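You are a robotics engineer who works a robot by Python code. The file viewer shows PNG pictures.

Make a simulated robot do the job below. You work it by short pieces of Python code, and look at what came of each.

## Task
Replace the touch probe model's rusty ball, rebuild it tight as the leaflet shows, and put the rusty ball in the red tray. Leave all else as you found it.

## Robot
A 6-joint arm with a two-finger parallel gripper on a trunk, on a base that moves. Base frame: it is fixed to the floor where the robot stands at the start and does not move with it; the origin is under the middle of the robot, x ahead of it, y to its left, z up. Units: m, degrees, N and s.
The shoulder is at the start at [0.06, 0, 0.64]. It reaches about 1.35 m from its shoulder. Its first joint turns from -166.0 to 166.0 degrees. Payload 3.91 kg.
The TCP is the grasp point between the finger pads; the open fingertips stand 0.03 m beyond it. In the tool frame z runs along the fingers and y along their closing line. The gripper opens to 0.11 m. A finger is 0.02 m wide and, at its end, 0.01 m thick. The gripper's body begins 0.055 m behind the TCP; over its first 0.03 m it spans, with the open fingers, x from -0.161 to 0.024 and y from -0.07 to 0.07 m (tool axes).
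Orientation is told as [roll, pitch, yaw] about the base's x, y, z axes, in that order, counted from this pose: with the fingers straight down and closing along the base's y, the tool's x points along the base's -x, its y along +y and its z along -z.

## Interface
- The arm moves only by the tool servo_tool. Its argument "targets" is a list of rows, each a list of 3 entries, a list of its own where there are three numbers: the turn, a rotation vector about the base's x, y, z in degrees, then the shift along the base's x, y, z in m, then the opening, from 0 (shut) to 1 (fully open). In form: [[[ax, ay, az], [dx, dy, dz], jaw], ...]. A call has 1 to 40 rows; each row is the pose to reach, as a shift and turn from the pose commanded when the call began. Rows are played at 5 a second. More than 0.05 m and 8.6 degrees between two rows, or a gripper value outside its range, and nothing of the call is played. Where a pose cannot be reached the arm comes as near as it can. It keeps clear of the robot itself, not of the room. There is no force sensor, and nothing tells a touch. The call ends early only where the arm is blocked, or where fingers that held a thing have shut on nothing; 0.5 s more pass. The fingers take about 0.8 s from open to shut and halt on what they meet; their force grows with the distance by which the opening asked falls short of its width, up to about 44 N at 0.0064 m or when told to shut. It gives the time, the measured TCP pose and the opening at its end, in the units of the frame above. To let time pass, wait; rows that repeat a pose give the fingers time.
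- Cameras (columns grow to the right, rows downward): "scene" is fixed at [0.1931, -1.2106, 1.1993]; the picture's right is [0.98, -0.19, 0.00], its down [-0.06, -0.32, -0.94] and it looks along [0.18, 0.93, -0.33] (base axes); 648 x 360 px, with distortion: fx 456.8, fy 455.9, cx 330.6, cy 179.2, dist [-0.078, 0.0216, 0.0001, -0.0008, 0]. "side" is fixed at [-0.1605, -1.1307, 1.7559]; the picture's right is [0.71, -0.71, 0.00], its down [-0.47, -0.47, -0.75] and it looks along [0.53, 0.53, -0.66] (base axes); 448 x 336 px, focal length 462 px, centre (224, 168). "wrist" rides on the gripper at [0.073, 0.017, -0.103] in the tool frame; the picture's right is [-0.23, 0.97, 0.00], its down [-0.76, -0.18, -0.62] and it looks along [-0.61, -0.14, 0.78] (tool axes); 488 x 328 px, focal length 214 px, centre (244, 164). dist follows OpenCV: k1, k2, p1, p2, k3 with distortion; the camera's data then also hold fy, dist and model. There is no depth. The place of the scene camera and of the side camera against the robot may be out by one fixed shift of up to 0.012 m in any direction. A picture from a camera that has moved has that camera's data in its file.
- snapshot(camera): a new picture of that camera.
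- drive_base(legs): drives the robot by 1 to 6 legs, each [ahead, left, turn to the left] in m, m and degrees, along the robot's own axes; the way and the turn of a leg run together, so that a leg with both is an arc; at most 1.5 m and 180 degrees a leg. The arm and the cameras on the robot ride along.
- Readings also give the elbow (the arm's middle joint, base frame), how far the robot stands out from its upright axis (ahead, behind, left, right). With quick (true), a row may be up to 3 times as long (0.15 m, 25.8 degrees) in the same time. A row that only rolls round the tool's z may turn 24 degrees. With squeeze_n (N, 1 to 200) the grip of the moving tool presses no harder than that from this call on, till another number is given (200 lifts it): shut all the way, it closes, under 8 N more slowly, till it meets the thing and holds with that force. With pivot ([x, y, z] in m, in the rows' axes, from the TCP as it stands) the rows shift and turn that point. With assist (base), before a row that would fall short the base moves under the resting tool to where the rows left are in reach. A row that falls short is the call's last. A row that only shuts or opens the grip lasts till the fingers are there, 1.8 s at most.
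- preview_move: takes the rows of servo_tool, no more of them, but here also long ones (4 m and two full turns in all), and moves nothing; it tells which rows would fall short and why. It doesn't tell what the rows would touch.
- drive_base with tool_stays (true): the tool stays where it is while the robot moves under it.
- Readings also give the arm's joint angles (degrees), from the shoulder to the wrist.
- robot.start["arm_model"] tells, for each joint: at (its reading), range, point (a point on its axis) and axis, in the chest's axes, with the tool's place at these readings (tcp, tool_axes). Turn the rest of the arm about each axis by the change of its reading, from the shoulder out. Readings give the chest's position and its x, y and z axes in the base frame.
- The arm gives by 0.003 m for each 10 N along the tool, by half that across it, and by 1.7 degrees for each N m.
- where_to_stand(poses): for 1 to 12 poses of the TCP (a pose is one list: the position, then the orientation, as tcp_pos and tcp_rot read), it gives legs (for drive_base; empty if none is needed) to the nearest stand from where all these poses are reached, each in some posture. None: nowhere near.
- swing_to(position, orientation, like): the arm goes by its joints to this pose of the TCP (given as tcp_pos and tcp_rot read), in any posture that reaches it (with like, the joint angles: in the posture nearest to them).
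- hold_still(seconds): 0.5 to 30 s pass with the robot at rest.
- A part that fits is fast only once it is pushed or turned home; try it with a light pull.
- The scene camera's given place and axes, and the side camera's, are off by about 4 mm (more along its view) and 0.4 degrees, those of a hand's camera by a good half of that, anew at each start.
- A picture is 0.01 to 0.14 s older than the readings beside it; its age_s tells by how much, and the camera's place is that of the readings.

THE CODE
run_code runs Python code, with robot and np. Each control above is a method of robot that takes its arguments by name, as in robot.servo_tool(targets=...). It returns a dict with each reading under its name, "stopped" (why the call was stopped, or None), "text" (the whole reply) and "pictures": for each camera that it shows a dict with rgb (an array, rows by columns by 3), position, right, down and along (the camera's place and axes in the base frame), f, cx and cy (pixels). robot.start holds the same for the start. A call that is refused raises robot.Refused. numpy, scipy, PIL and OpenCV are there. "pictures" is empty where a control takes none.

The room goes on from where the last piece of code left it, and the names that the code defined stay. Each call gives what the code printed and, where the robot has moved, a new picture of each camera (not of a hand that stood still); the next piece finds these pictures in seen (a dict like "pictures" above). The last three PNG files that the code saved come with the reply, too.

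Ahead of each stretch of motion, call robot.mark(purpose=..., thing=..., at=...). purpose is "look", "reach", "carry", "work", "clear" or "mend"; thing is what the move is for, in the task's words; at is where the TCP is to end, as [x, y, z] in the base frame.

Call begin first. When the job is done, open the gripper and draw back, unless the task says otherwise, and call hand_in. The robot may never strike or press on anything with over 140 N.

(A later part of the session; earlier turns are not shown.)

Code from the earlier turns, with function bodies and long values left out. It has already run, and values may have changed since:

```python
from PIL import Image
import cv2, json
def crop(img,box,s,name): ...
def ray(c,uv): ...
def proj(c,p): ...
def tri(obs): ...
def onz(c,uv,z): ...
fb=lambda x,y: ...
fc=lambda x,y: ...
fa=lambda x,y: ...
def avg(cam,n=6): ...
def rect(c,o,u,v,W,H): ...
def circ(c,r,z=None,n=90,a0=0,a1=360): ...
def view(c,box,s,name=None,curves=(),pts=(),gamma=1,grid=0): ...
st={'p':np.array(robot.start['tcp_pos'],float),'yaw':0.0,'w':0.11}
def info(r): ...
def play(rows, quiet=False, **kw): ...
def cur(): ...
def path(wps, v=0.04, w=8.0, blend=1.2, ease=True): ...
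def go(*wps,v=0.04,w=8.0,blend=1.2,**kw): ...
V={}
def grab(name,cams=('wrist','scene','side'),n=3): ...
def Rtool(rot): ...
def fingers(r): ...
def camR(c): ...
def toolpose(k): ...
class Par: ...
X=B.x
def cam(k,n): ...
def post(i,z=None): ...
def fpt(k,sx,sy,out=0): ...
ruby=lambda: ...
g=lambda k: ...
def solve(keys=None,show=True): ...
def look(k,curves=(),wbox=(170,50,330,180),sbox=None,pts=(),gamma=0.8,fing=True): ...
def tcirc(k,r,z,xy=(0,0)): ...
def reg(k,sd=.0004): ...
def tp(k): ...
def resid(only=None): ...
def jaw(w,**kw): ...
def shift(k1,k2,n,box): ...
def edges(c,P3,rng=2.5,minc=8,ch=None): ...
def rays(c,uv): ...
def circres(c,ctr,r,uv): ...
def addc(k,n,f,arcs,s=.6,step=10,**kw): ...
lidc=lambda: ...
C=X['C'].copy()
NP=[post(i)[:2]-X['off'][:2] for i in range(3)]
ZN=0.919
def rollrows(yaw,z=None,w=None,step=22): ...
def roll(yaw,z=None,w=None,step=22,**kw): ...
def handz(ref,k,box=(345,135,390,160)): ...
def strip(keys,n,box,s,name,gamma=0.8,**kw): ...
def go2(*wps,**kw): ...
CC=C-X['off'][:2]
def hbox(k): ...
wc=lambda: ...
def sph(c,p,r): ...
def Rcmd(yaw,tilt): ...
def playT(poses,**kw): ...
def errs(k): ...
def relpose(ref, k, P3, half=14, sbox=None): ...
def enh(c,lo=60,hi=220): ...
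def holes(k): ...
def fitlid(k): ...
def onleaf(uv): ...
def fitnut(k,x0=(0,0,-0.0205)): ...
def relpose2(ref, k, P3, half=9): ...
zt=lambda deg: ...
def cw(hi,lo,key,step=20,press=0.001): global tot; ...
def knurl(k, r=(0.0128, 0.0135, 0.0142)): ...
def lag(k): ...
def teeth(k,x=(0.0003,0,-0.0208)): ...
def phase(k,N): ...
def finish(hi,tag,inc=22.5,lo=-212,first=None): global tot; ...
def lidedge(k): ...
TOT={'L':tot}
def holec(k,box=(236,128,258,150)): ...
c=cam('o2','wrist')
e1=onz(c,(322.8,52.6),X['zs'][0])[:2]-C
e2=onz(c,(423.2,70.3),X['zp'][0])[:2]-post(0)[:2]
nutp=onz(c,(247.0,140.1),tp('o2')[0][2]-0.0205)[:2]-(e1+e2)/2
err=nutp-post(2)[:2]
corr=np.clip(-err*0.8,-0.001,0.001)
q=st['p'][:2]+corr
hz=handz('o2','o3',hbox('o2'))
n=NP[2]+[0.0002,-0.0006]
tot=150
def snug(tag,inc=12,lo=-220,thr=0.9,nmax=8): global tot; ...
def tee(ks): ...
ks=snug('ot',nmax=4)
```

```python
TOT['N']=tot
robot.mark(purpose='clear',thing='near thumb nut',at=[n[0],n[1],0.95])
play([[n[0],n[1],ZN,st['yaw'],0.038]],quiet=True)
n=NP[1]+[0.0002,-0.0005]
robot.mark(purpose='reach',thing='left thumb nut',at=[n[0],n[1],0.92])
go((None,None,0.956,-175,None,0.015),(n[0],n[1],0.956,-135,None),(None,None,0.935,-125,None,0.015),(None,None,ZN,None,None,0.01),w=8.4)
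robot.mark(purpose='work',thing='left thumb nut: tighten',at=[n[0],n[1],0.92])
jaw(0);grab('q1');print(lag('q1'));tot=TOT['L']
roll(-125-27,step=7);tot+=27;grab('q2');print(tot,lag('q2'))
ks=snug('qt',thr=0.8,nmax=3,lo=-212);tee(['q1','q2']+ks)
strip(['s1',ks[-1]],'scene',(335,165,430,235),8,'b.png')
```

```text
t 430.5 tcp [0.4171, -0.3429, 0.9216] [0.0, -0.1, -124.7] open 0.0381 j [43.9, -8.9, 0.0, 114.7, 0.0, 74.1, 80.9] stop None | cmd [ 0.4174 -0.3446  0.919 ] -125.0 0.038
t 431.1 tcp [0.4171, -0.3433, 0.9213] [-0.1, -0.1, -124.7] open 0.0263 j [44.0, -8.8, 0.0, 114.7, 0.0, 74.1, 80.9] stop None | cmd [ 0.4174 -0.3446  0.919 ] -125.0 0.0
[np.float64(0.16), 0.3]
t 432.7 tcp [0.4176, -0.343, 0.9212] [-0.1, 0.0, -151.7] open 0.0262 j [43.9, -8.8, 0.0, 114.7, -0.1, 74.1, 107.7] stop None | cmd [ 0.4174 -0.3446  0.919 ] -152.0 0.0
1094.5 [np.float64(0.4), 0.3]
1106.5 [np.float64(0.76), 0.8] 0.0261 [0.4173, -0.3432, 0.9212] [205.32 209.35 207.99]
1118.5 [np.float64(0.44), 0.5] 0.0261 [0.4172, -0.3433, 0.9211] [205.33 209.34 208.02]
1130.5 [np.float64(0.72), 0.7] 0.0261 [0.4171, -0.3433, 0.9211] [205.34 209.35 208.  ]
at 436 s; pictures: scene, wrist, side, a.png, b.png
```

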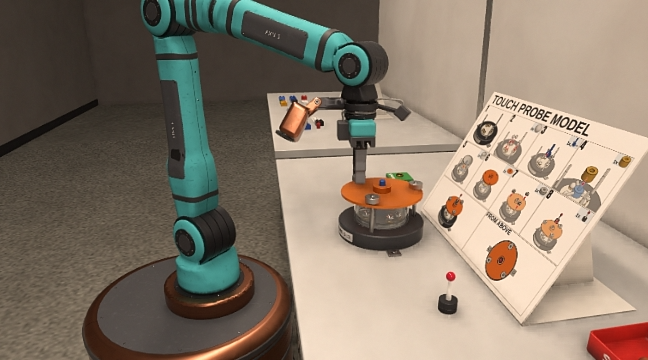

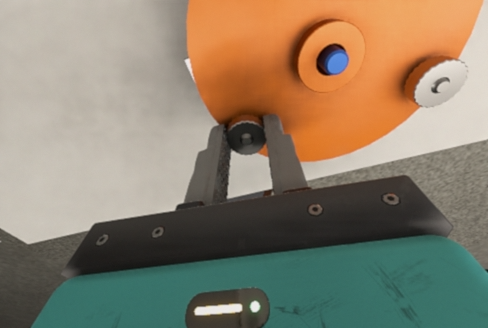

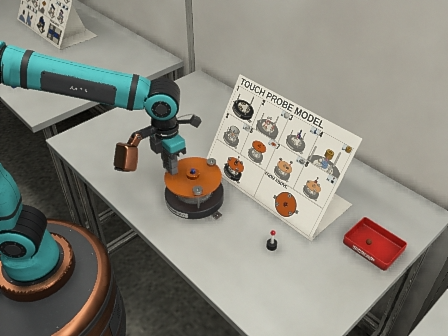

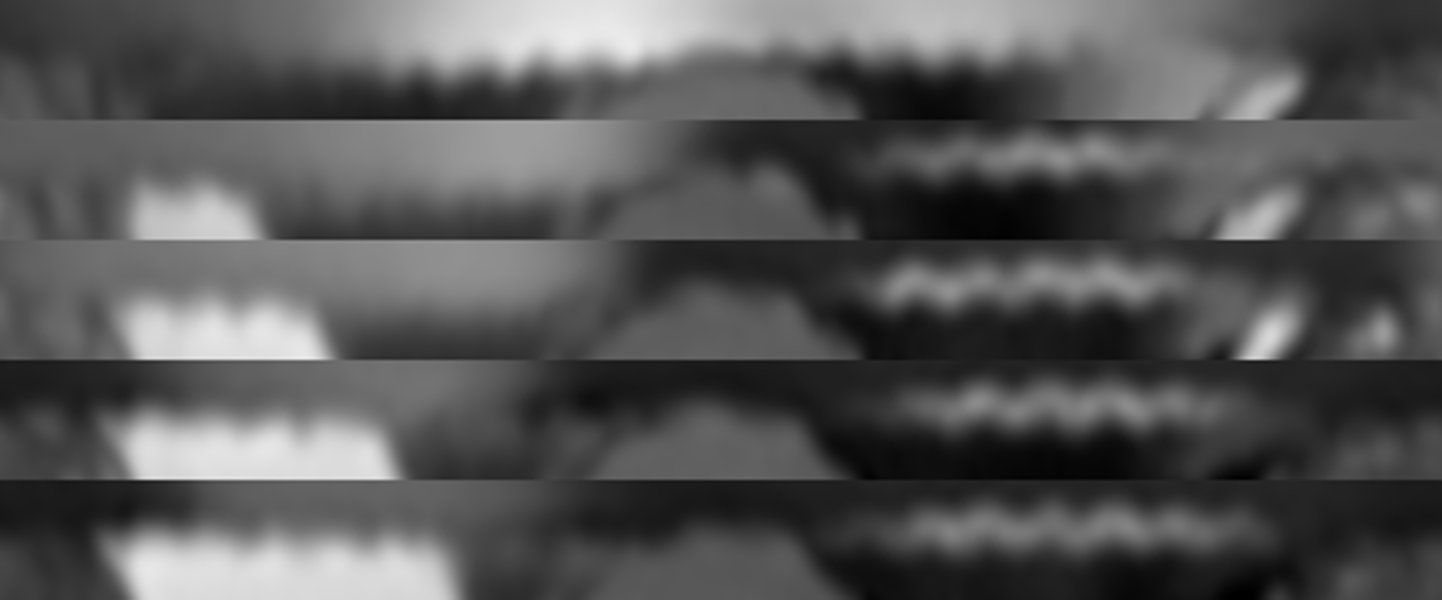

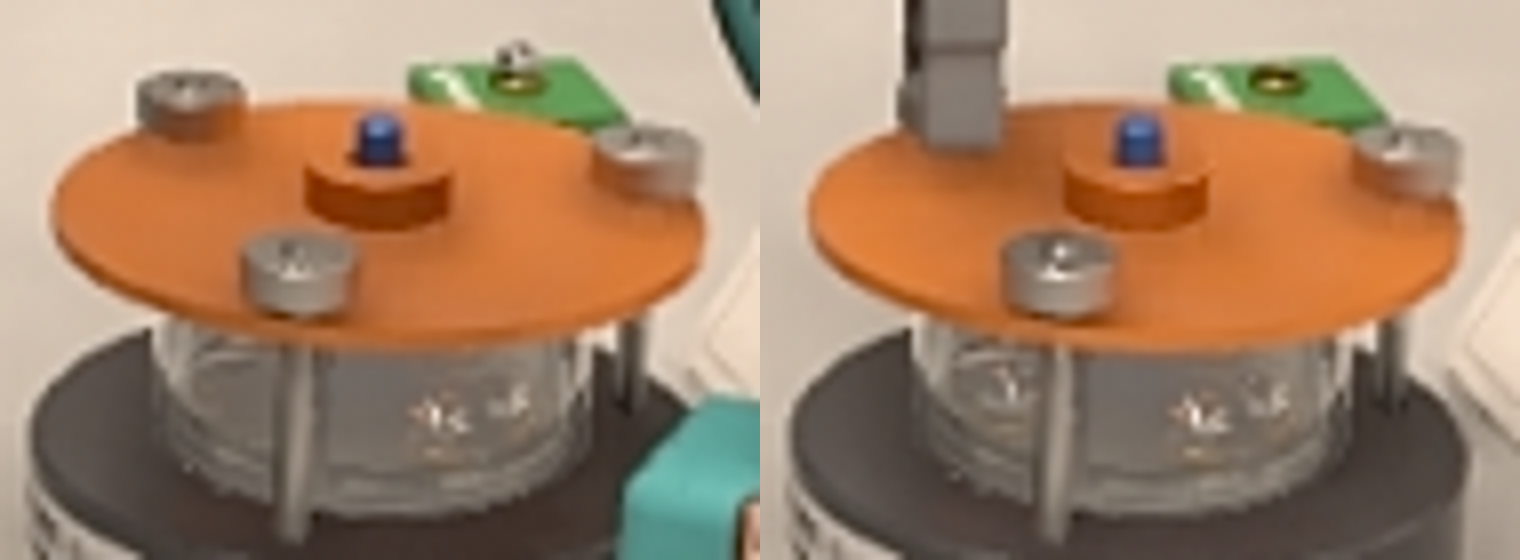

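```python
TOT['L']=tot
robot.mark(purpose='clear',thing='left thumb nut',at=[float(n[0]),float(n[1]),0.956])
play([[n[0],n[1],ZN,st['yaw'],0.038]],quiet=True)
n0=n.copy()
n=NP[0]+np.array([0.0004,-0.0004])
robot.mark(purpose='reach',thing='far thumb nut',at=[float(n[0]),float(n[1]),ZN])
rows=path([(n0[0],n0[1],0.956,-188,0.038),(n[0],n[1],0.956,-125,0.038),(n[0],n[1],0.935,-125,0.038,0.015),(n[0],n[1],ZN,-125,0.038,0.008)],0.04,8.0,1.2)
print(np.round(rows,4))
```

```text
[[   0.4175   -0.3446    0.9344 -187.9878    0.038 ]
 [   0.4226   -0.3479    0.9551 -184.7018    0.038 ]
 [   0.4344   -0.3553    0.956  -177.2286    0.038 ]
 [   0.4465   -0.3629    0.956  -169.5714    0.038 ]
 [   0.4586   -0.3706    0.956  -161.9143    0.038 ]
 [   0.4707   -0.3782    0.956  -154.2571    0.038 ]
 [   0.4828   -0.3858    0.956  -146.6       0.038 ]
 [   0.4949   -0.3934    0.956  -138.9429    0.038 ]
 [   0.507    -0.401     0.956  -131.2857    0.038 ]
 [   0.5158   -0.4066    0.9522 -125.6661    0.038 ]
 [   0.5169   -0.4072    0.9394 -125.        0.038 ]
 [   0.5169   -0.4072    0.9295 -125.        0.038 ]
 [   0.5169   -0.4072    0.9221 -125.        0.038 ]
 [   0.5169   -0.4072    0.919  -125.        0.038 ]]
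at 437 s; pictures: scene, wrist, side
```

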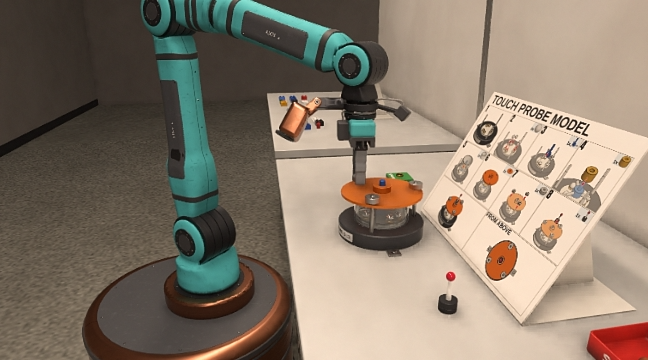

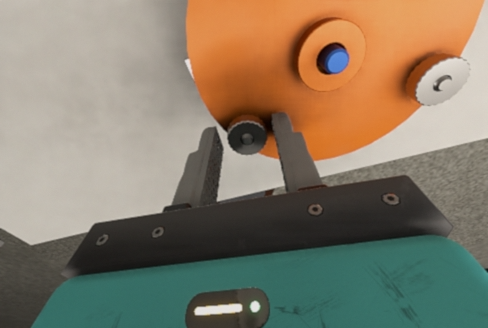

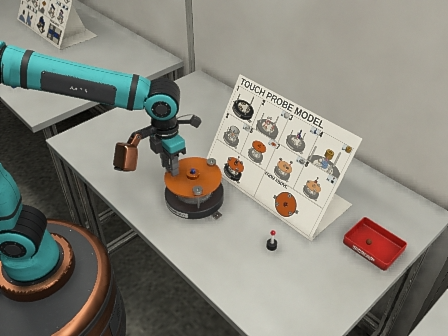

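```python
play(rows); grab('u1')
```

```text
t 440.0 tcp [0.5169, -0.4054, 0.9205] [0.1, 0.1, -125.0] open 0.038 j [41.7, 2.1, 0.0, 103.4, 0.2, 74.3, 83.2] stop None | cmd [ 0.5169 -0.4072  0.919 ] -125.0 0.038
at 440 s; pictures: scene, wrist, side
```

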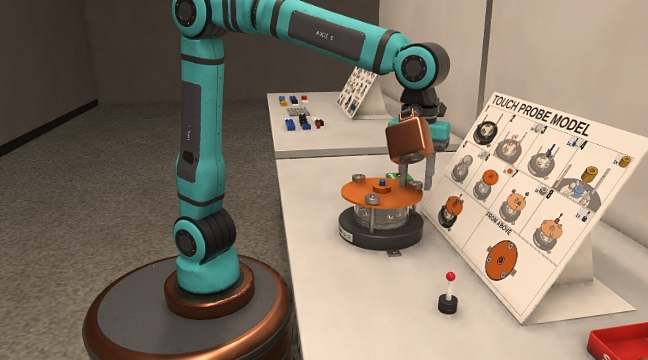

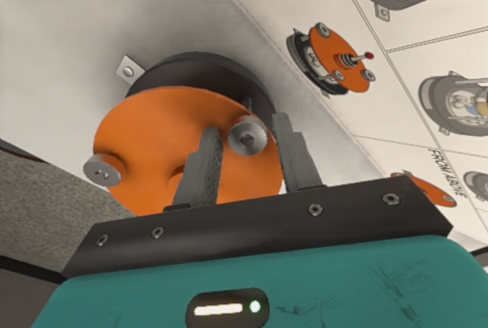

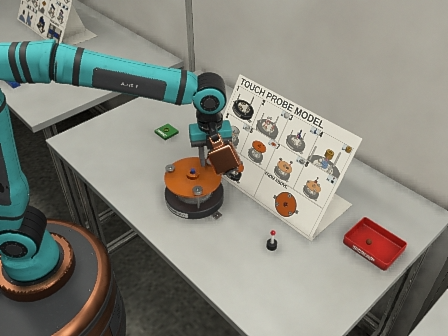

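```python
robot.mark(purpose='work',thing='far thumb nut',at=[float(n[0]),float(n[1]),ZN])
jaw(0,squeeze_n=200); tot=TOT['R']; grab('u2',('wrist','scene')); print(lag('u2'))
roll(st['yaw']-27,step=7); tot+=27; grab('u3',('wrist','scene')); print(tot,lag('u3'))
ks=snug('rt',thr=0.7,nmax=3,lo=-210)
strip(['u2','u3']+ks,'wrist',(215,105,285,170),4,'s.png')
```

```text
t 440.5 tcp [0.5171, -0.4057, 0.9203] [0.1, 0.1, -125.0] open 0.0263 j [41.8, 2.2, 0.0, 103.4, 0.2, 74.2, 83.1] stop None | cmd [ 0.5169 -0.4072  0.919 ] -125.0 0.0
[np.float64(0.11), 0.0]
t 442.1 tcp [0.5172, -0.4058, 0.9202] [0.2, 0.3, -151.3] open 0.0263 j [41.8, 2.1, 0.0, 103.4, 0.2, 74.1, 109.5] stop None | cmd [ 0.5169 -0.4072  0.919 ] -152.0 0.0
1097 [np.float64(0.69), 0.7]
1109 [np.float64(0.63), 0.7] 0.0263 [0.5172, -0.4059, 0.9202] [205.31 209.34 207.99]
1121 [np.float64(0.92), 1.0] 0.0263 [0.5171, -0.4056, 0.9201] [205.34 209.35 208.03]
at 444 s; pictures: scene, wrist, side, s.png
```

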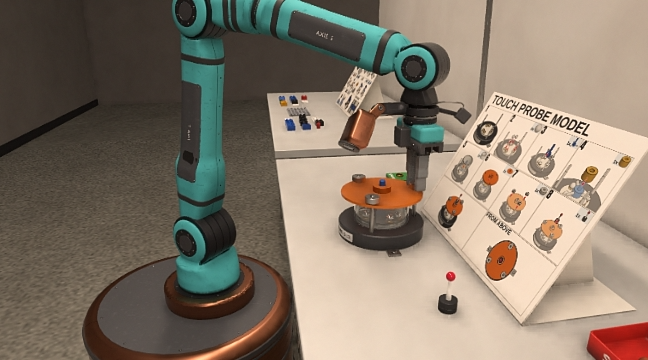

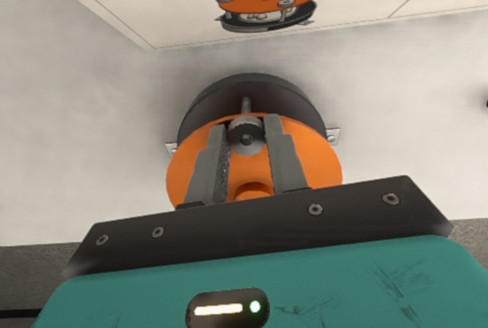

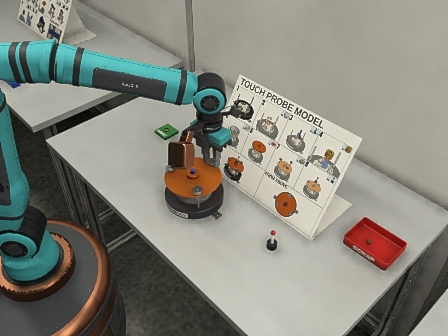

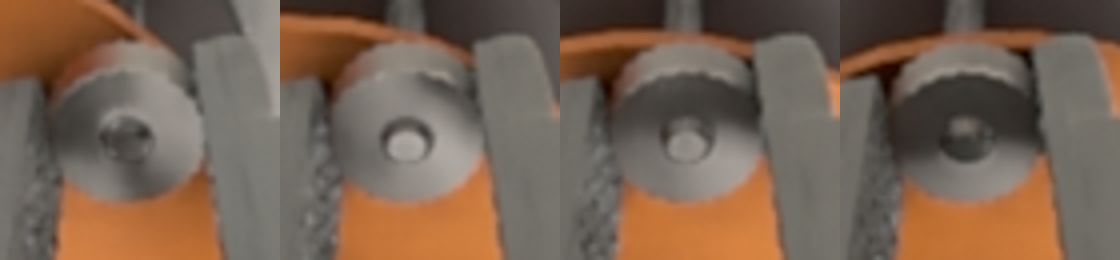

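```python
try: print(tee(['u2','u3']+ks))
except Exception as e: print(e)
for k in ('a3','g1','g2','g3','s1','s2'): print(k,V[k]['st'],V[k]['r']['tcp_pos'],V[k]['r']['opening'],V[k]['r']['joint angles'])
strip(['a3','g1','g3','s1','s2'],'wrist',(170,40,330,220),2,'s.png')
strip(['a3','g1','g3','s1','s2'],'scene',(330,110,480,330),2,'s2.png')
```

```text
None
a3 {'p': array([ 0.4487, -0.4047,  0.933 ]), 'yaw': -130.0, 'w': 0.042} [0.4477, -0.4052, 0.9357] 0.0407 [46.3, -2.8, 0.0, 107.3, 0.1, 75.5, 83.6]
g1 {'p': array([ 0.4487, -0.4047,  0.933 ]), 'yaw': -130.0, 'w': 0.0} [0.4481, -0.4049, 0.9356] 0.0269 [46.2, -2.8, 0.0, 107.2, -0.1, 75.6, 83.7]
g2 {'p': array([ 0.4487, -0.4047,  0.938 ]), 'yaw': -130.0, 'w': 0.0} [0.4493, -0.4038, 0.9408] 0.0269 [46.2, -2.8, 0.0, 106.7, 0.0, 76.2, 83.7]
g3 {'p': array([ 0.4487, -0.4047,  0.948 ]), 'yaw': -130.0, 'w': 0.0} [0.4491, -0.4045, 0.9511] 0.0269 [46.2, -3.0, 0.0, 105.9, 0.0, 77.2, 83.7]
s1 {'p': array([ 0.47  , -0.68  ,  0.8315]), 'yaw': -130.0, 'w': 0.0} [0.4692, -0.68, 0.8324] 0.0269 [59.0, 21.2, 0.0, 87.7, -0.1, 71.2, 70.9]
s2 {'p': array([ 0.47  , -0.68  ,  0.8315]), 'yaw': -130.0, 'w': 0.044} [0.4689, -0.6796, 0.8328] 0.0439 [59.1, 21.1, 0.0, 87.8, 0.3, 70.9, 70.7]
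at 444 s; pictures: a.png, s.png, s2.png
```

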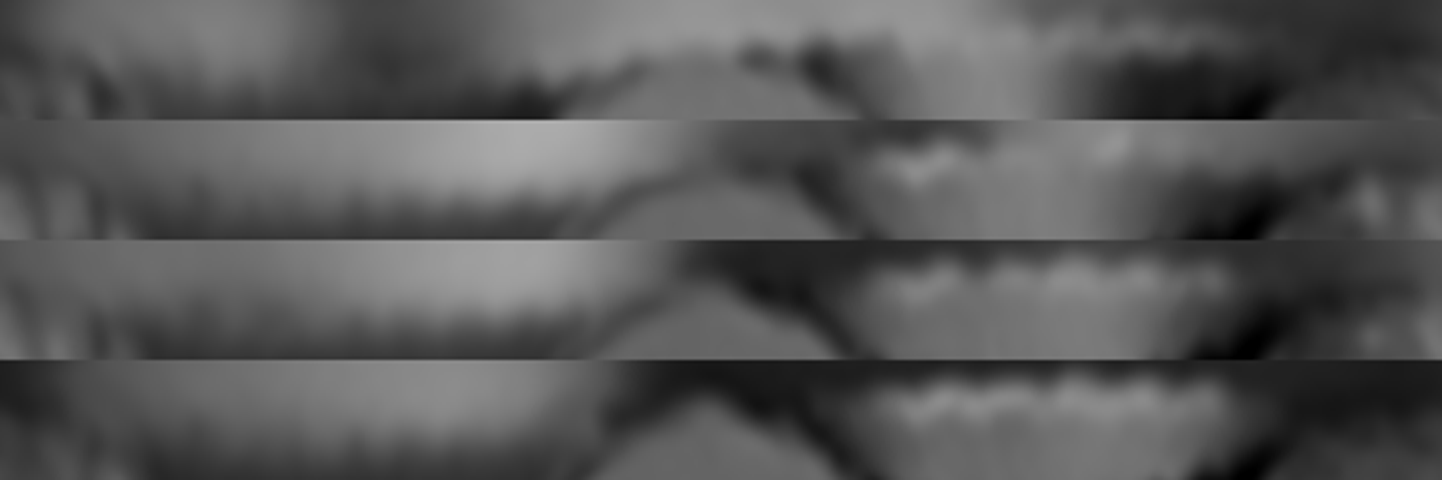

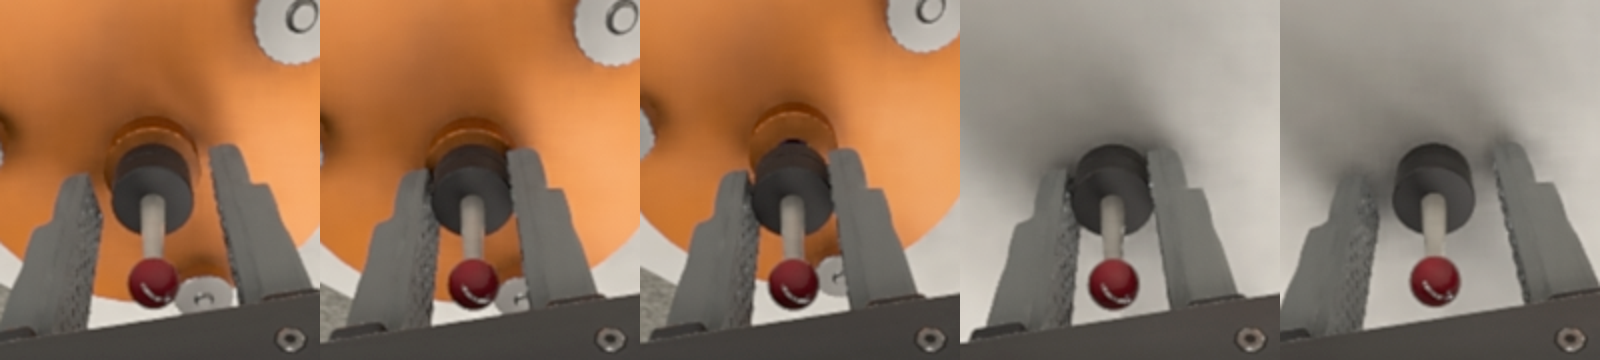

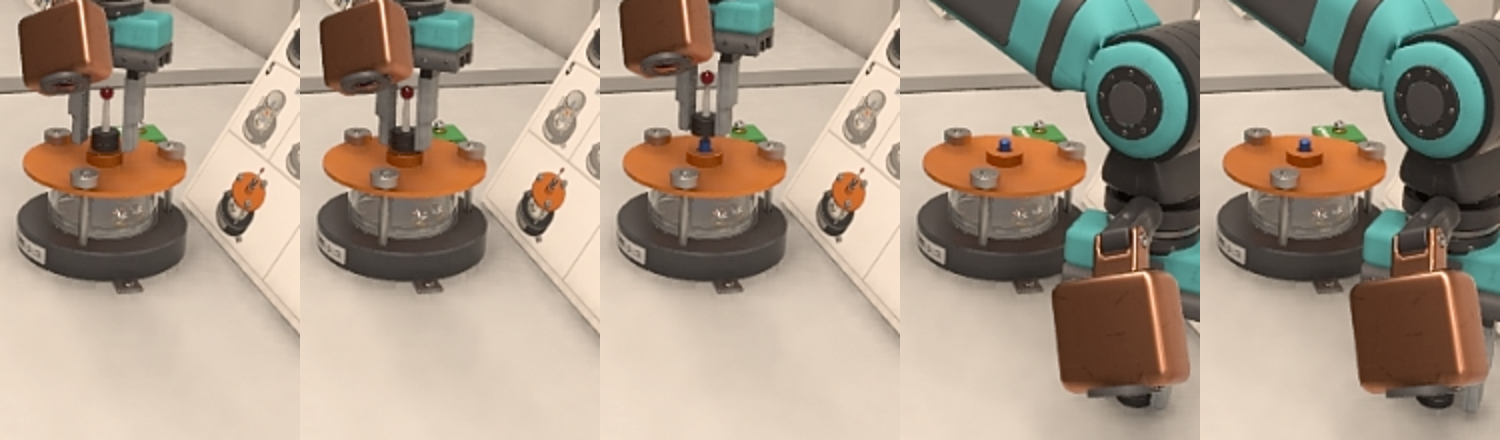

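```python
TOT['R']=tot
robot.mark(purpose='clear',thing='far thumb nut',at=[float(n[0]),float(n[1]),0.956])
play([[n[0],n[1],ZN,st['yaw'],0.038]],quiet=True)
s_=np.array([0.47,-0.68])
robot.mark(purpose='reach',thing='stylus',at=[0.47,-0.68,0.8315])
go((n[0],n[1],0.956,None,0.040),(0.49,-0.54,0.95,-152,0.044),(s_[0],s_[1],0.915,-130,0.044),(s_[0],s_[1],0.85,-130,0.044,0.025),(s_[0],s_[1],0.8315,-130,0.044,0.01))
grab('v1')
print(shift('s2','v1','wrist',(226,108,270,196)), shift('s2','v1','wrist',(226,108,270,158)),shift('s2','v1','wrist',(232,165,264,196)))
print(shift('a3','v1','wrist',(232,165,264,196)),shift('a3','s2','wrist',(232,165,264,196)),shift('g1','s1','wrist',(232,165,264,196)))
strip(['s2','v1'],'wrist',(170,60,330,220),4,'s.png')
```

```text
t 448.4 tcp [0.4693, -0.6788, 0.8324] [0.0, -0.3, -129.9] open 0.0442 j [58.9, 21.0, 0.0, 88.1, -0.3, 70.6, 71.2] stop None | cmd [ 0.47   -0.68    0.8315] -130.0 0.044
(array([0.73, 2.23]), 0.979) (array([0.65, 1.59]), 0.995) (array([0.79, 2.67]), 0.976)
(array([1.55, 2.04]), 0.767) (array([ 0.8, -0.6]), 0.792) (array([-0.05,  0.4 ]), 0.79)
at 448 s; pictures: scene, wrist, side, s.png
```

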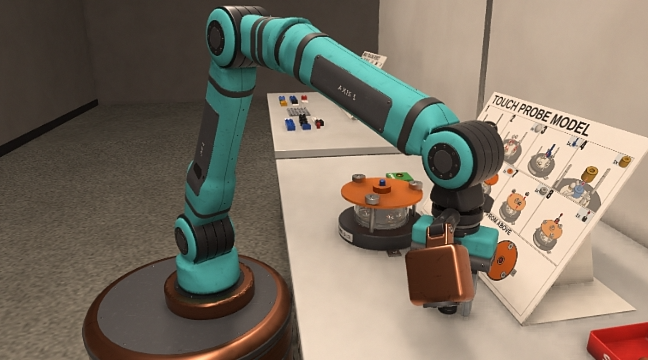

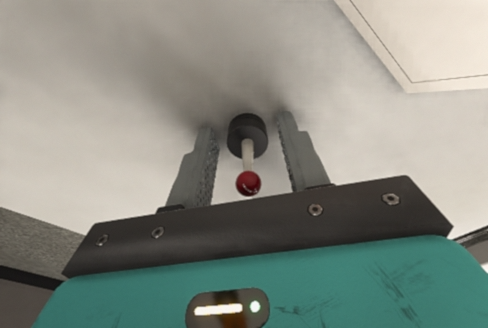

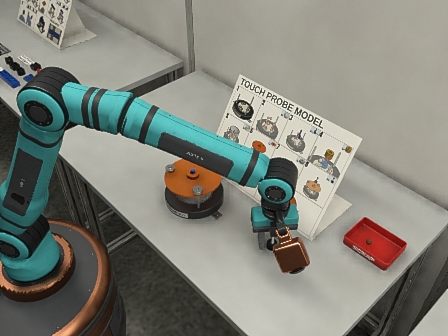

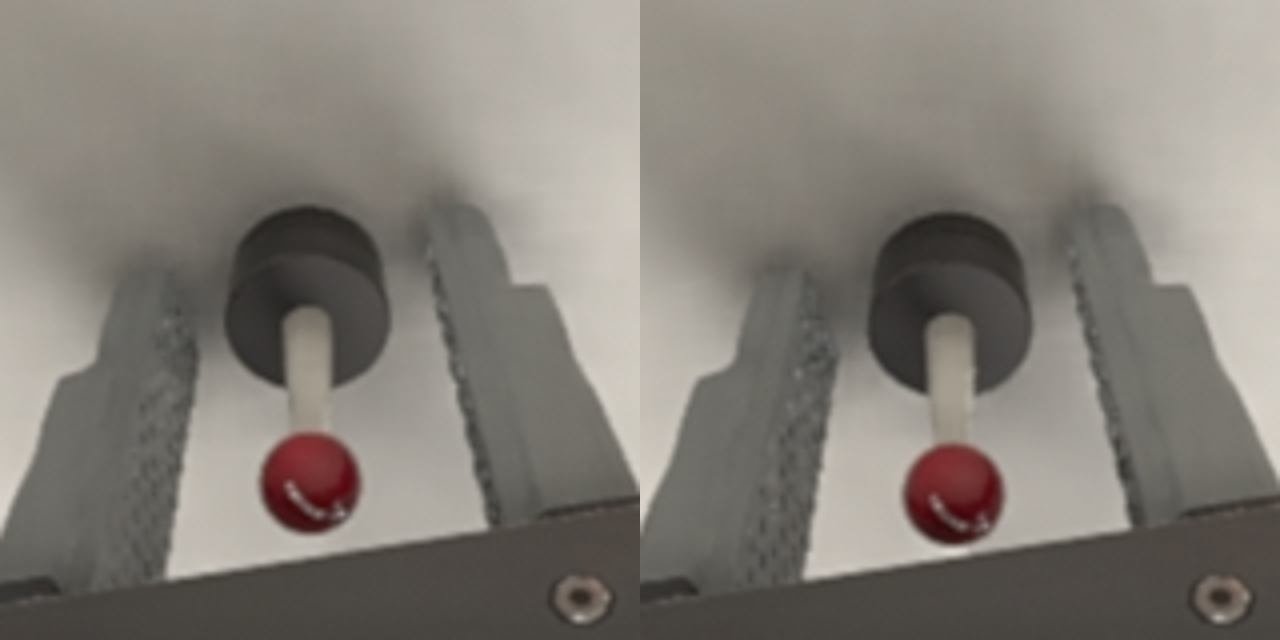

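```python
def ruby(k):
    im=V[k]['wrist']['rgb'].astype(float);x0,y0=225,155
    a=im[y0:205,x0:272];m=np.clip(((a[...,0]-a[...,1])/(a[...,0]+a[...,1]+20)-0.08)/0.2,0,1)
    from scipy import ndimage as ni
    lab,_=ni.label(m>0.5);i=np.argmax(np.bincount(lab.ravel())[1:])+1;f=ni.binary_fill_holes(lab==i)
    hull=cv2.convexHull(np.argwhere(f)[:,::-1].astype(np.int32));F=np.zeros(f.shape,np.uint8);cv2.fillConvexPoly(F,hull,1)
    w=np.where(ni.binary_erosion(F),1,m*ni.binary_dilation(F,iterations=2));yy,xx=np.mgrid[:w.shape[0],:w.shape[1]]
    return np.round([(w*xx).sum()/w.sum()+x0+.5,(w*yy).sum()/w.sum()+y0+.5,np.sqrt(w.sum()/np.pi)],2)
for k in ('s1','s2','v1'): print(k,ruby(k))
for k in ('a3','g1','g3','s1','s2','v1'): print(k,shift('g1',k,'wrist',(232,126,261,164)),shift('g1',k,'wrist',(236,162,258,182)))
c=cam('s2','wrist');p0=tp('s2')[0];print(p0)
Ph=np.array([p0[0],p0[1],0.815]);Pr=np.array([p0[0],p0[1],0.858])
A=np.vstack([np.stack([proj(c,P+1e-3*e)-proj(c,P) for e in np.eye(3)],1) for P in (Ph,Pr)]);print(A.round(2),proj(c,Ph),proj(c,Pr))
b=np.r_[[0.65,1.59],(ruby('v1')-ruby('s2'))[:2]]
print(np.linalg.lstsq(A,b,rcond=None)[0], np.linalg.lstsq(A[:,:2],b,rcond=None)[0])
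print(shift('s2','v1','scene',(405,245,478,305)),shift('s2','v1','side',(270,236,310,272)))
```

```text
s1 [246.73 181.8   12.17]
s2 [247.48 180.41  12.14]
v1 [248.4  183.33  12.11]
a3 (array([ 0.25, -0.32]), 0.983) (array([ 0.01, -0.51]), 0.983)
g1 (array([0., 0.]), 1.0) (array([0., 0.]), 1.0)
g3 (array([-0.15, -0.1 ]), 0.989) (array([-0.32,  0.33]), 0.978)
s1 (array([ 0.03, -0.4 ]), 0.932) (array([-0.93,  0.39]), 0.856)
s2 (array([ 0.84, -1.01]), 0.967) (array([ 0.2 , -1.24]), 0.902)
v1 (array([1.61, 0.73]), 0.968) (array([1.  , 1.63]), 0.886)
[ 0.4701 -0.6798  0.8329]
[[ 0.9  -1.18  0.01]
 [-1.02 -0.76  0.79]
 [ 1.19 -1.54  0.02]
 [-1.13 -0.85  1.36]] [246.4101 140.912 ] [247.0657 185.2769]
[ 0.4715 -0.1884  2.4241] [-1.0738 -1.402 ]
(array([ 0.3 , -0.88]), 0.989) (array([-0.23, -0.67]), 0.965)
at 448 s; pictures: none, as the robot has not moved
```

```python
play([[0.4695,-0.6810,0.8315,-130,0.034],[0.4695,-0.6810,0.8315,-130,0.0]],squeeze_n=200)
grab('v2',('wrist',))
print(ruby('v2'),shift('s1','v2','wrist',(232,126,261,164)),V['v2']['r']['opening'])
assert 0.024<V['v2']['r']['opening']<0.030
robot.mark(purpose='carry',thing='stylus',at=[0.4487,-0.4047,0.951])
go((None,None,0.86,None,None,0.02),(0.466,-0.63,0.93,None,None),(0.460,-0.55,0.972,None,None),(0.4487,-0.4047,0.972,None,None,0.035),(0.4487,-0.4047,0.951,None,None,0.010))
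grab('v3')
print(shift('g3','v3','wrist',(232,126,261,164)),shift('g3','v3','wrist',(236,162,258,182)))
strip(['g3','v3'],'wrist',(170,60,330,220),4,'s.png')
strip(['g3','v3'],'scene',(355,135,410,205),9,'s2.png')
strip(['g3','v3'],'side',(170,140,220,195),9,'s3.png')
```

```text
t 449.1 tcp [0.4695, -0.6802, 0.833] [-0.1, -0.3, -129.9] open 0.0267 j [58.9, 21.1, 0.0, 87.8, -0.3, 70.8, 71.1] stop None | cmd [ 0.4695 -0.681   0.8315] -130.0 0.0
[247.41 183.25  12.02] (array([0.46, 0.89]), 0.993) 0.0267
t 452.6 tcp [0.4489, -0.4051, 0.9537] [-0.1, -0.3, -129.9] open 0.0267 j [46.1, -3.1, 0.0, 105.8, -0.3, 77.2, 83.9] stop None | cmd [ 0.4487 -0.4047  0.951 ] -130.0 0.0
(array([0.51, 0.91]), 0.995) (array([0.08, 1.54]), 0.978)
at 453 s; pictures: scene, wrist, side, s.png, s2.png, s3.png
```

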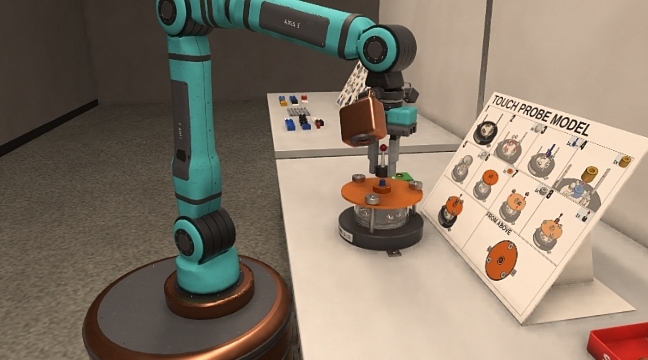

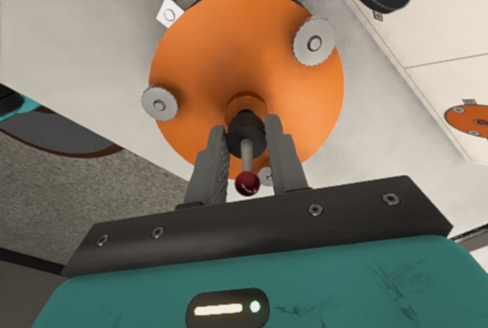

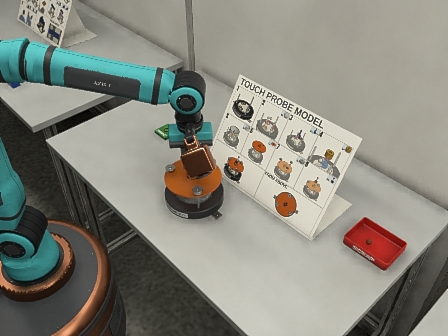

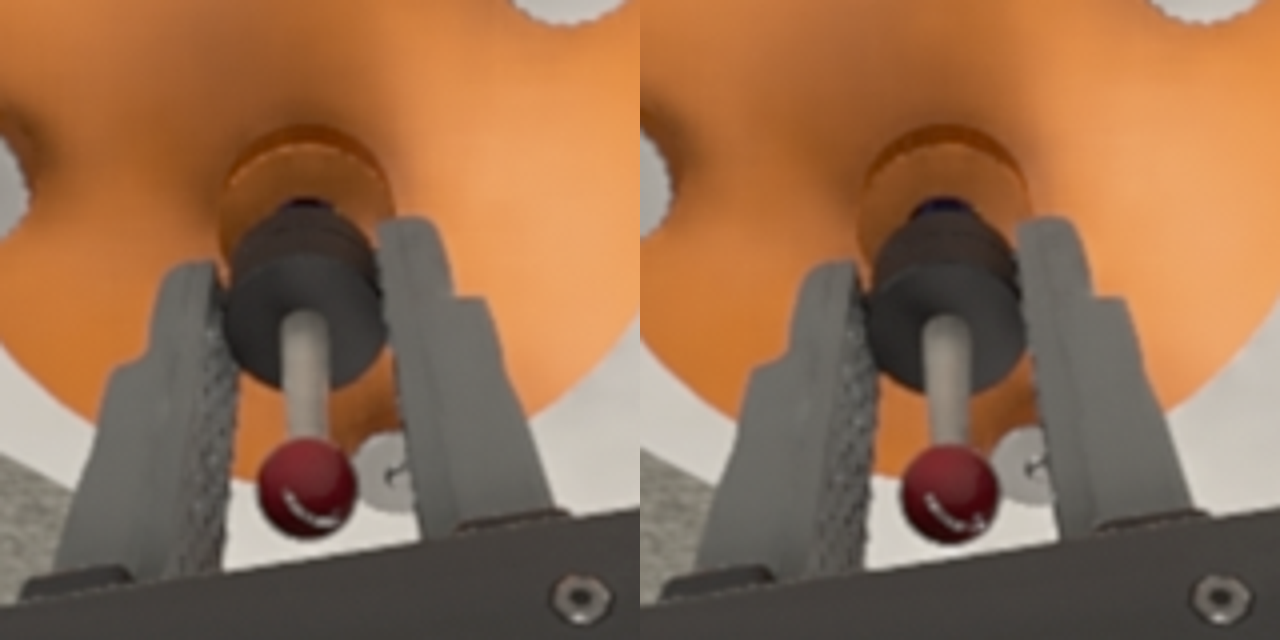

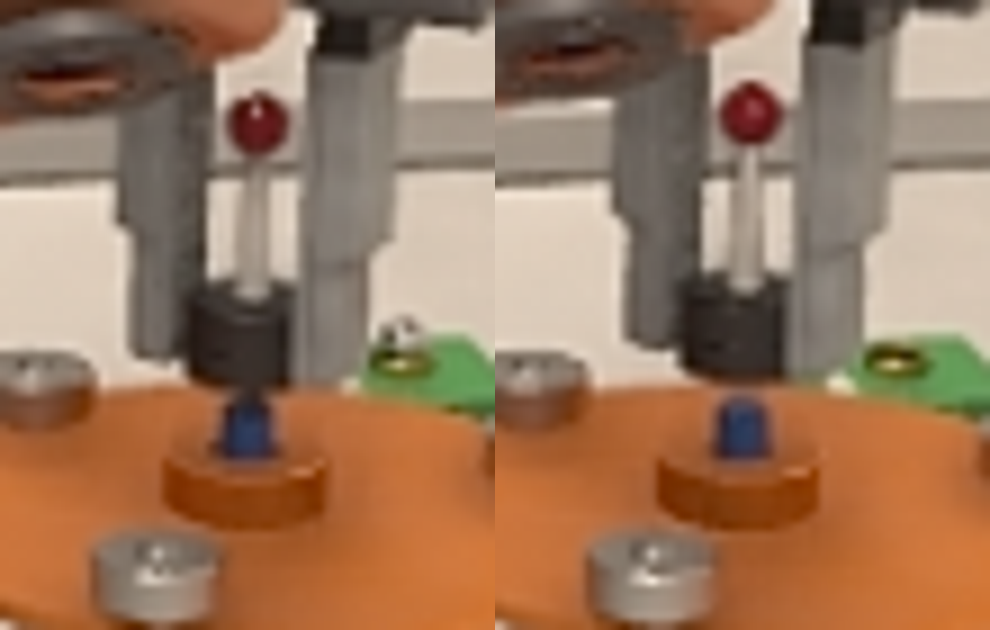

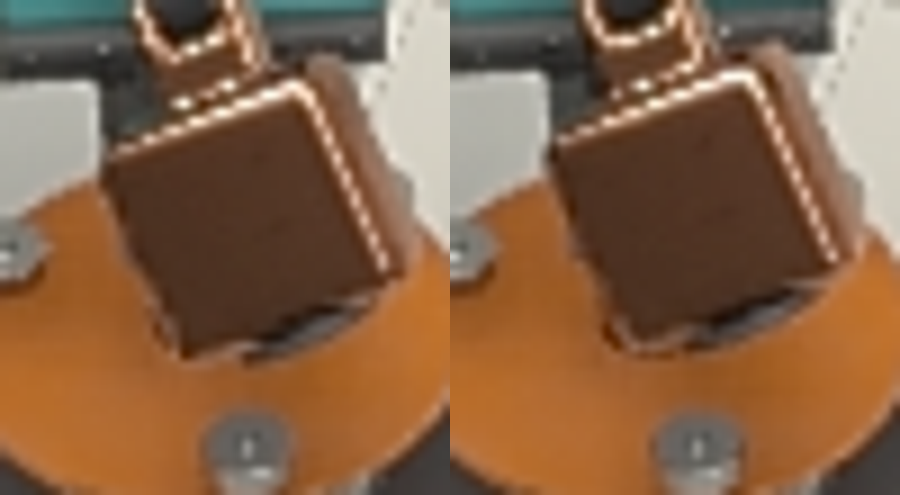

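```python
P3=[[CC[0]+0.012,CC[1]+0.014,0.897],post(1),post(2),X['tabL']]
d=relpose2('g3','v3',P3)
c=cam('g3','wrist')
Pb=np.array([CC[0],CC[1],0.899]);Ph=np.array([CC[0],CC[1],0.930])
Jb=np.stack([proj(c,Pb+1e-3*e)-proj(c,Pb) for e in np.eye(3)],1);Jh=np.stack([proj(c,Ph+1e-3*e)-proj(c,Ph) for e in np.eye(3)],1)
print(Jb.round(2),Jh.round(2),proj(c,Pb),proj(c,Ph))
sb=shift('g3','v3','wrist',(222,86,271,107));print('boss',sb, 'stem',shift('g3','v3','wrist',(238,105,255,112)))
print('handz',handz('g3','v3',hbox('g3')))
print('scene hub',shift('g3','v3','scene',(374,160,390,176)),'ruby',shift('g3','v3','scene',(379,143,388,156)),'stem',shift('s2','v3','scene',(376,180,388,188)),'boss',shift('s2','v3','scene',(371,186,394,195)))
dz=3.0
db=np.linalg.solve(Jb[:,:2],sb[0]+Jb[:,2]*dz);dh=np.linalg.solve(Jh[:,:2],[0.51,0.91]);print('boss rel hand',db,'hub rel hand',dh,'move',db-dh)
for k in ('g1','g2'): 
    s=shift('g3',k,'wrist',(222,86,271,103));print(k,s,np.linalg.solve(Jb[:,:2],s[0]+Jb[:,2]*(V[k]['st']['p'][2]-0.948)*1e3))
```

```text
[241.  94.] [-0.44  1.84] 0.912
   [159. 105.] [0.09 1.05] 0.956
   [270. 178.] [0.11 0.55] 0.976
   [170.  15.] [-0.36  0.41] 0.895
hand xy vs ref (mm) [0.69 0.32] z,yaw err [-0.35  0.02]
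[[ 0.77 -1.    0.  ]
 [-0.92 -0.7   0.57]] [[ 0.9  -1.17  0.  ]
 [-1.01 -0.77  0.78]] [246.3496 118.708 ] [246.4653 139.3637]
boss (array([-0.07,  0.29]), 0.961) stem (array([-0.75, -0.11]), 0.975)
handz (np.float64(0.9508665169689446), 0.967)
scene hub (array([-0.07, -0.97]), 0.992) ruby (array([-0.19, -0.7 ]), 0.894) stem (array([-0.1 , -0.11]), 0.876) boss (array([-0.41,  0.17]), 0.891)
boss rel hand [-1.4071 -1.0183] hub rel hand [-0.362  -0.7134] move [-1.045  -0.3049]
g1 (array([1.19, 7.43]), 0.93) [ 1.3496 -0.1044]
g2 (array([0.28, 5.03]), 0.948) [0.6014 0.2138]
at 453 s; pictures: none, as the robot has not moved
```

```python
P3=[[CC[0]+0.012,CC[1]+0.014,0.897],post(0),post(1),post(2),X['tabL']]
for a,b in (('g3','g2'),('g3','g1'),('g3','a3'),('g3','v3'),('g2','v3'),('a3','v3')):
    print(a,b);relpose2(a,b,P3,half=11)
strip(['g1','g2','g3','v3'],'wrist',(216,84,278,150),6,'s.png',gamma=0.6)
```

```text
g3 g2
   [241. 101.] [-1.08  0.13] 0.799
   [319.  47.] [-1.34  0.33] 0.989
   [153. 112.] [-0.9   0.22] 0.942
   [272. 187.] [-0.53 -1.65] 0.8
   [166.  16.] [-0.82  0.15] 0.983
hand xy vs ref (mm) [ 0.59 -0.5 ] z,yaw err [0.02 0.  ]
g3 g1
   [241. 103.] [-0.17 -0.18] 0.78
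   [322.  49.] [-0.76  0.41] 0.988
   [151. 115.] [-0.49  0.22] 0.96
   [272. 191.] [-0.24 -6.52] 0.505
   [164.  16.] [-0.6   0.22] 0.978
hand xy vs ref (mm) [ 0.41 -0.24] z,yaw err [-0.05  0.01]
g3 a3
   [241. 103.] [-0.41 -0.56] 0.804
   [322.  49.] [-0.77 -0.45] 0.984
   [151. 115.] [-0.64 -0.2 ] 0.962
   [272. 191.] [14.5  -9.52] 0.586
   [164.  16.] [-1.01  0.  ] 0.973
hand xy vs ref (mm) [ 0.14 -0.51] z,yaw err [-0.06 -0.08]
g3 v3
   [241.  94.] [-0.1   1.78] 0.904
   [314.  43.] [0.4  0.67] 0.989
   [159. 105.] [0.08 1.06] 0.95
   [270. 178.] [0.45 0.84] 0.948
   [170.  15.] [-0.3   0.54] 0.937
hand xy vs ref (mm) [0.3  0.39] z,yaw err [-0.82 -0.09]
g2 v3
   [241.  94.] [0.51 1.59] 0.718
   [314.  43.] [1.57 0.44] 0.984
   [159. 105.] [0.9 0.8] 0.91
   [270. 178.] [1.41 9.3 ] 0.835
   [170.  15.] [0.56 0.49] 0.913
hand xy vs ref (mm) [-0.33  0.84] z,yaw err [-0.55 -0.07]
a3 v3
   [241.  94.] [ -1.78 -11.26] 0.718
   [314.  42.] [1.13 1.  ] 0.986
   [159. 104.] [0.64 1.24] 0.893
   [270. 178.] [ 12.18 -11.3 ] 0.433
   [169.  15.] [0.63 0.44] 0.901
hand xy vs ref (mm) [0.02 0.81] z,yaw err [-0.57 -0.  ]
at 453 s; pictures: s.png
```

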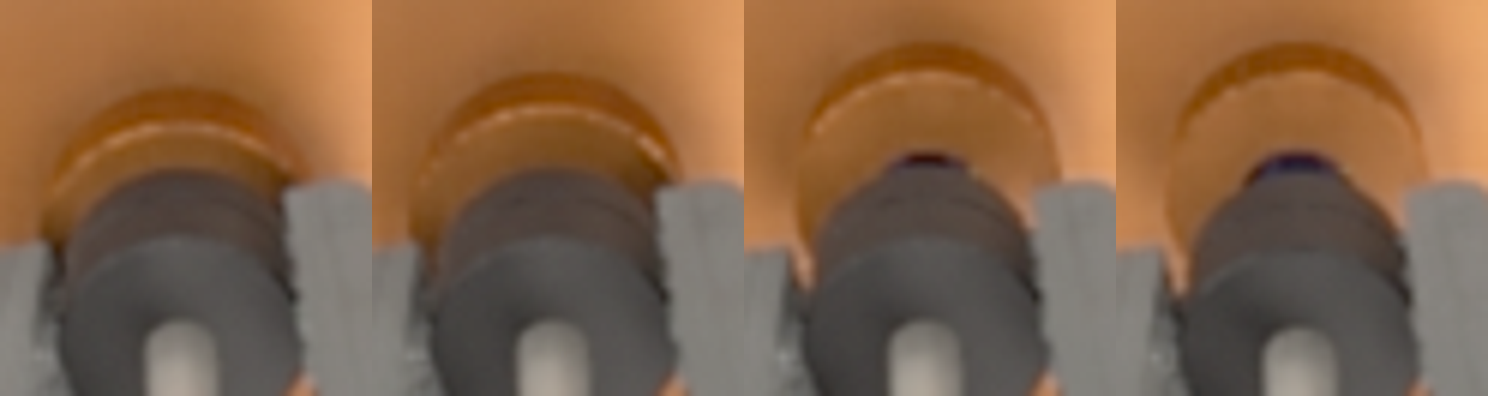

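```python
robot.mark(purpose='carry',thing='stylus',at=[0.4487,-0.4047,0.9325])
go((0.4487,-0.4047,0.9325,None,None,0.003))
grab('v4')
def chk(k):
    print(k,'hub in hand',shift('v3',k,'wrist',(232,126,261,164)),'handz',handz('g1',k,hbox('g1')),'ruby vs g1',shift('g1',k,'scene',(379,150,388,164)),'hub vs g1',shift('g1',k,'scene',(377,166,388,180)),V[k]['r']['tcp_pos'],V[k]['r']['opening'])
chk('v4')
strip(['g1','v4'],'wrist',(170,60,330,220),4,'s.png')
strip(['g1','v4'],'scene',(355,135,410,205),9,'s2.png')
```

```text
t 454.4 tcp [0.4488, -0.4029, 0.9352] [0.0, -0.3, -129.9] open 0.0267 j [46.0, -2.9, 0.0, 107.3, -0.3, 75.4, 84.0] stop None | cmd [ 0.4487 -0.4047  0.9325] -130.0 0.0
v4 hub in hand (array([ 0.03, -0.02]), 0.987) handz (np.float64(0.9339785121190236), 0.977) ruby vs g1 (array([-0.33,  0.07]), 0.963) hub vs g1 (array([-0.  , -0.08]), 0.991) [0.4488, -0.4029, 0.9352] 0.0267
at 454 s; pictures: scene, wrist, side, s.png, s2.png
```

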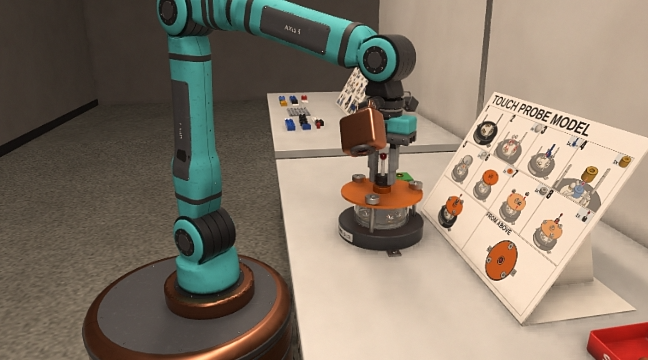

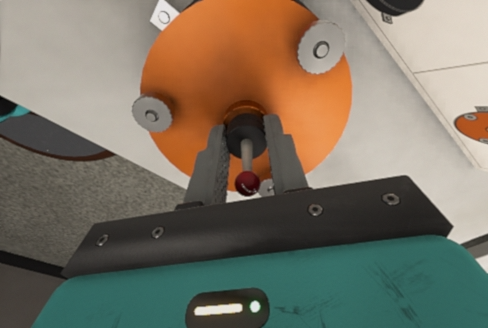

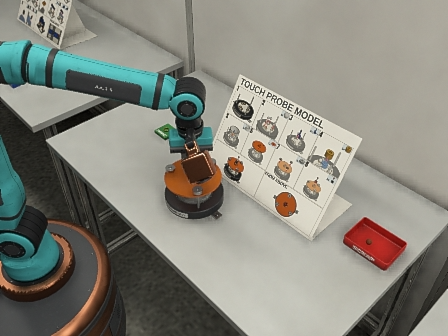

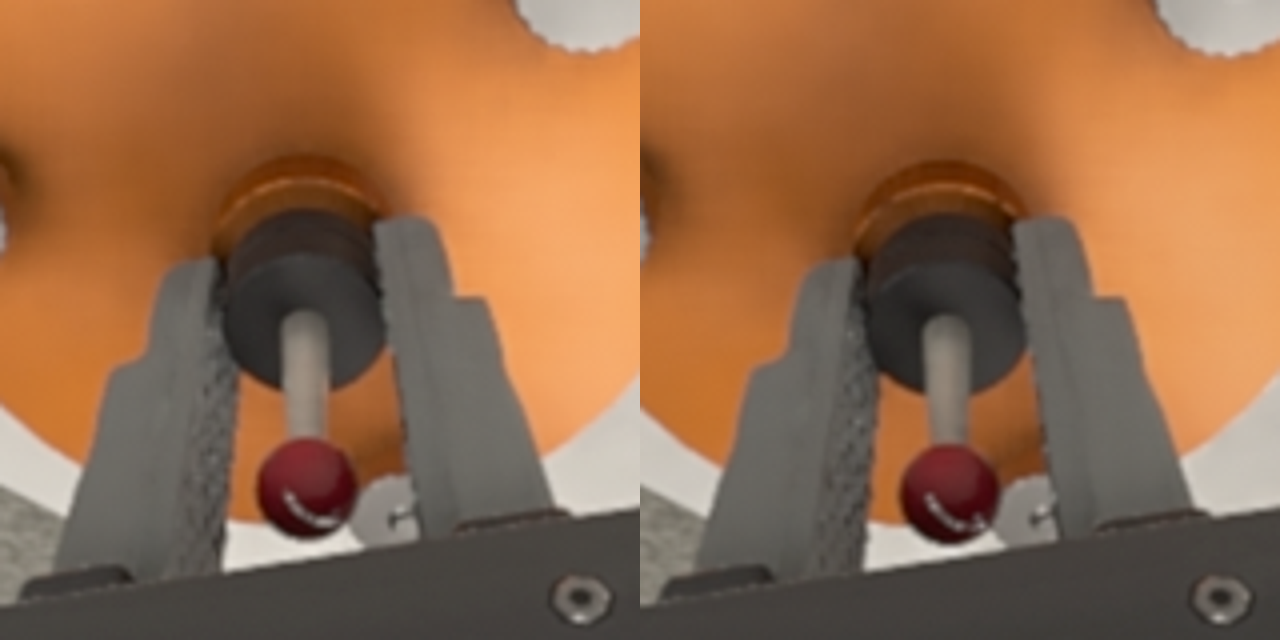

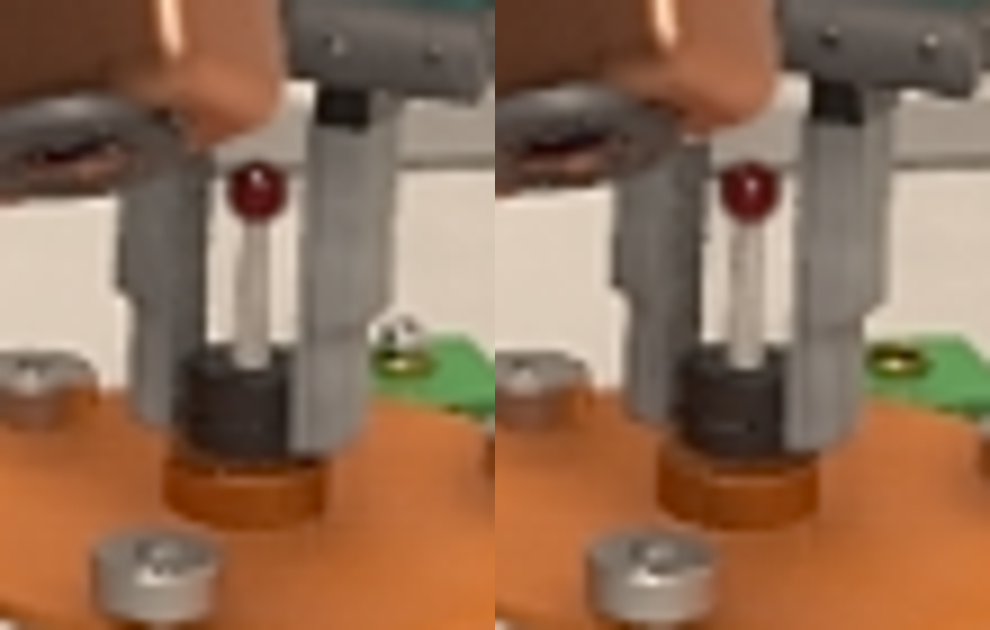

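```python
robot.mark(purpose='work',thing='stylus',at=[0.4487,-0.4047,0.928])
go((None,None,0.928,None,None,0.0015))
grab('v5');chk('v5')
strip(['g1','v4','v5'],'wrist',(190,80,310,210),4,'s.png')
strip(['g1','v4','v5'],'scene',(355,135,410,205),8,'s2.png')
```

```text
t 455.4 tcp [0.4483, -0.4028, 0.9349] [0.3, -0.1, -129.9] open 0.0267 j [46.2, -3.0, 0.0, 107.5, 0.0, 75.0, 83.8] stop None | cmd [ 0.4487 -0.4047  0.928 ] -130.0 0.0
v5 hub in hand (array([ 0.01, -0.02]), 0.988) handz (np.float64(0.9333645437306166), 0.967) ruby vs g1 (array([-0.6 ,  0.18]), 0.967) hub vs g1 (array([-0.3 ,  0.16]), 0.98) [0.4483, -0.4028, 0.9349] 0.0267
at 455 s; pictures: scene, wrist, side, s.png, s2.png
```

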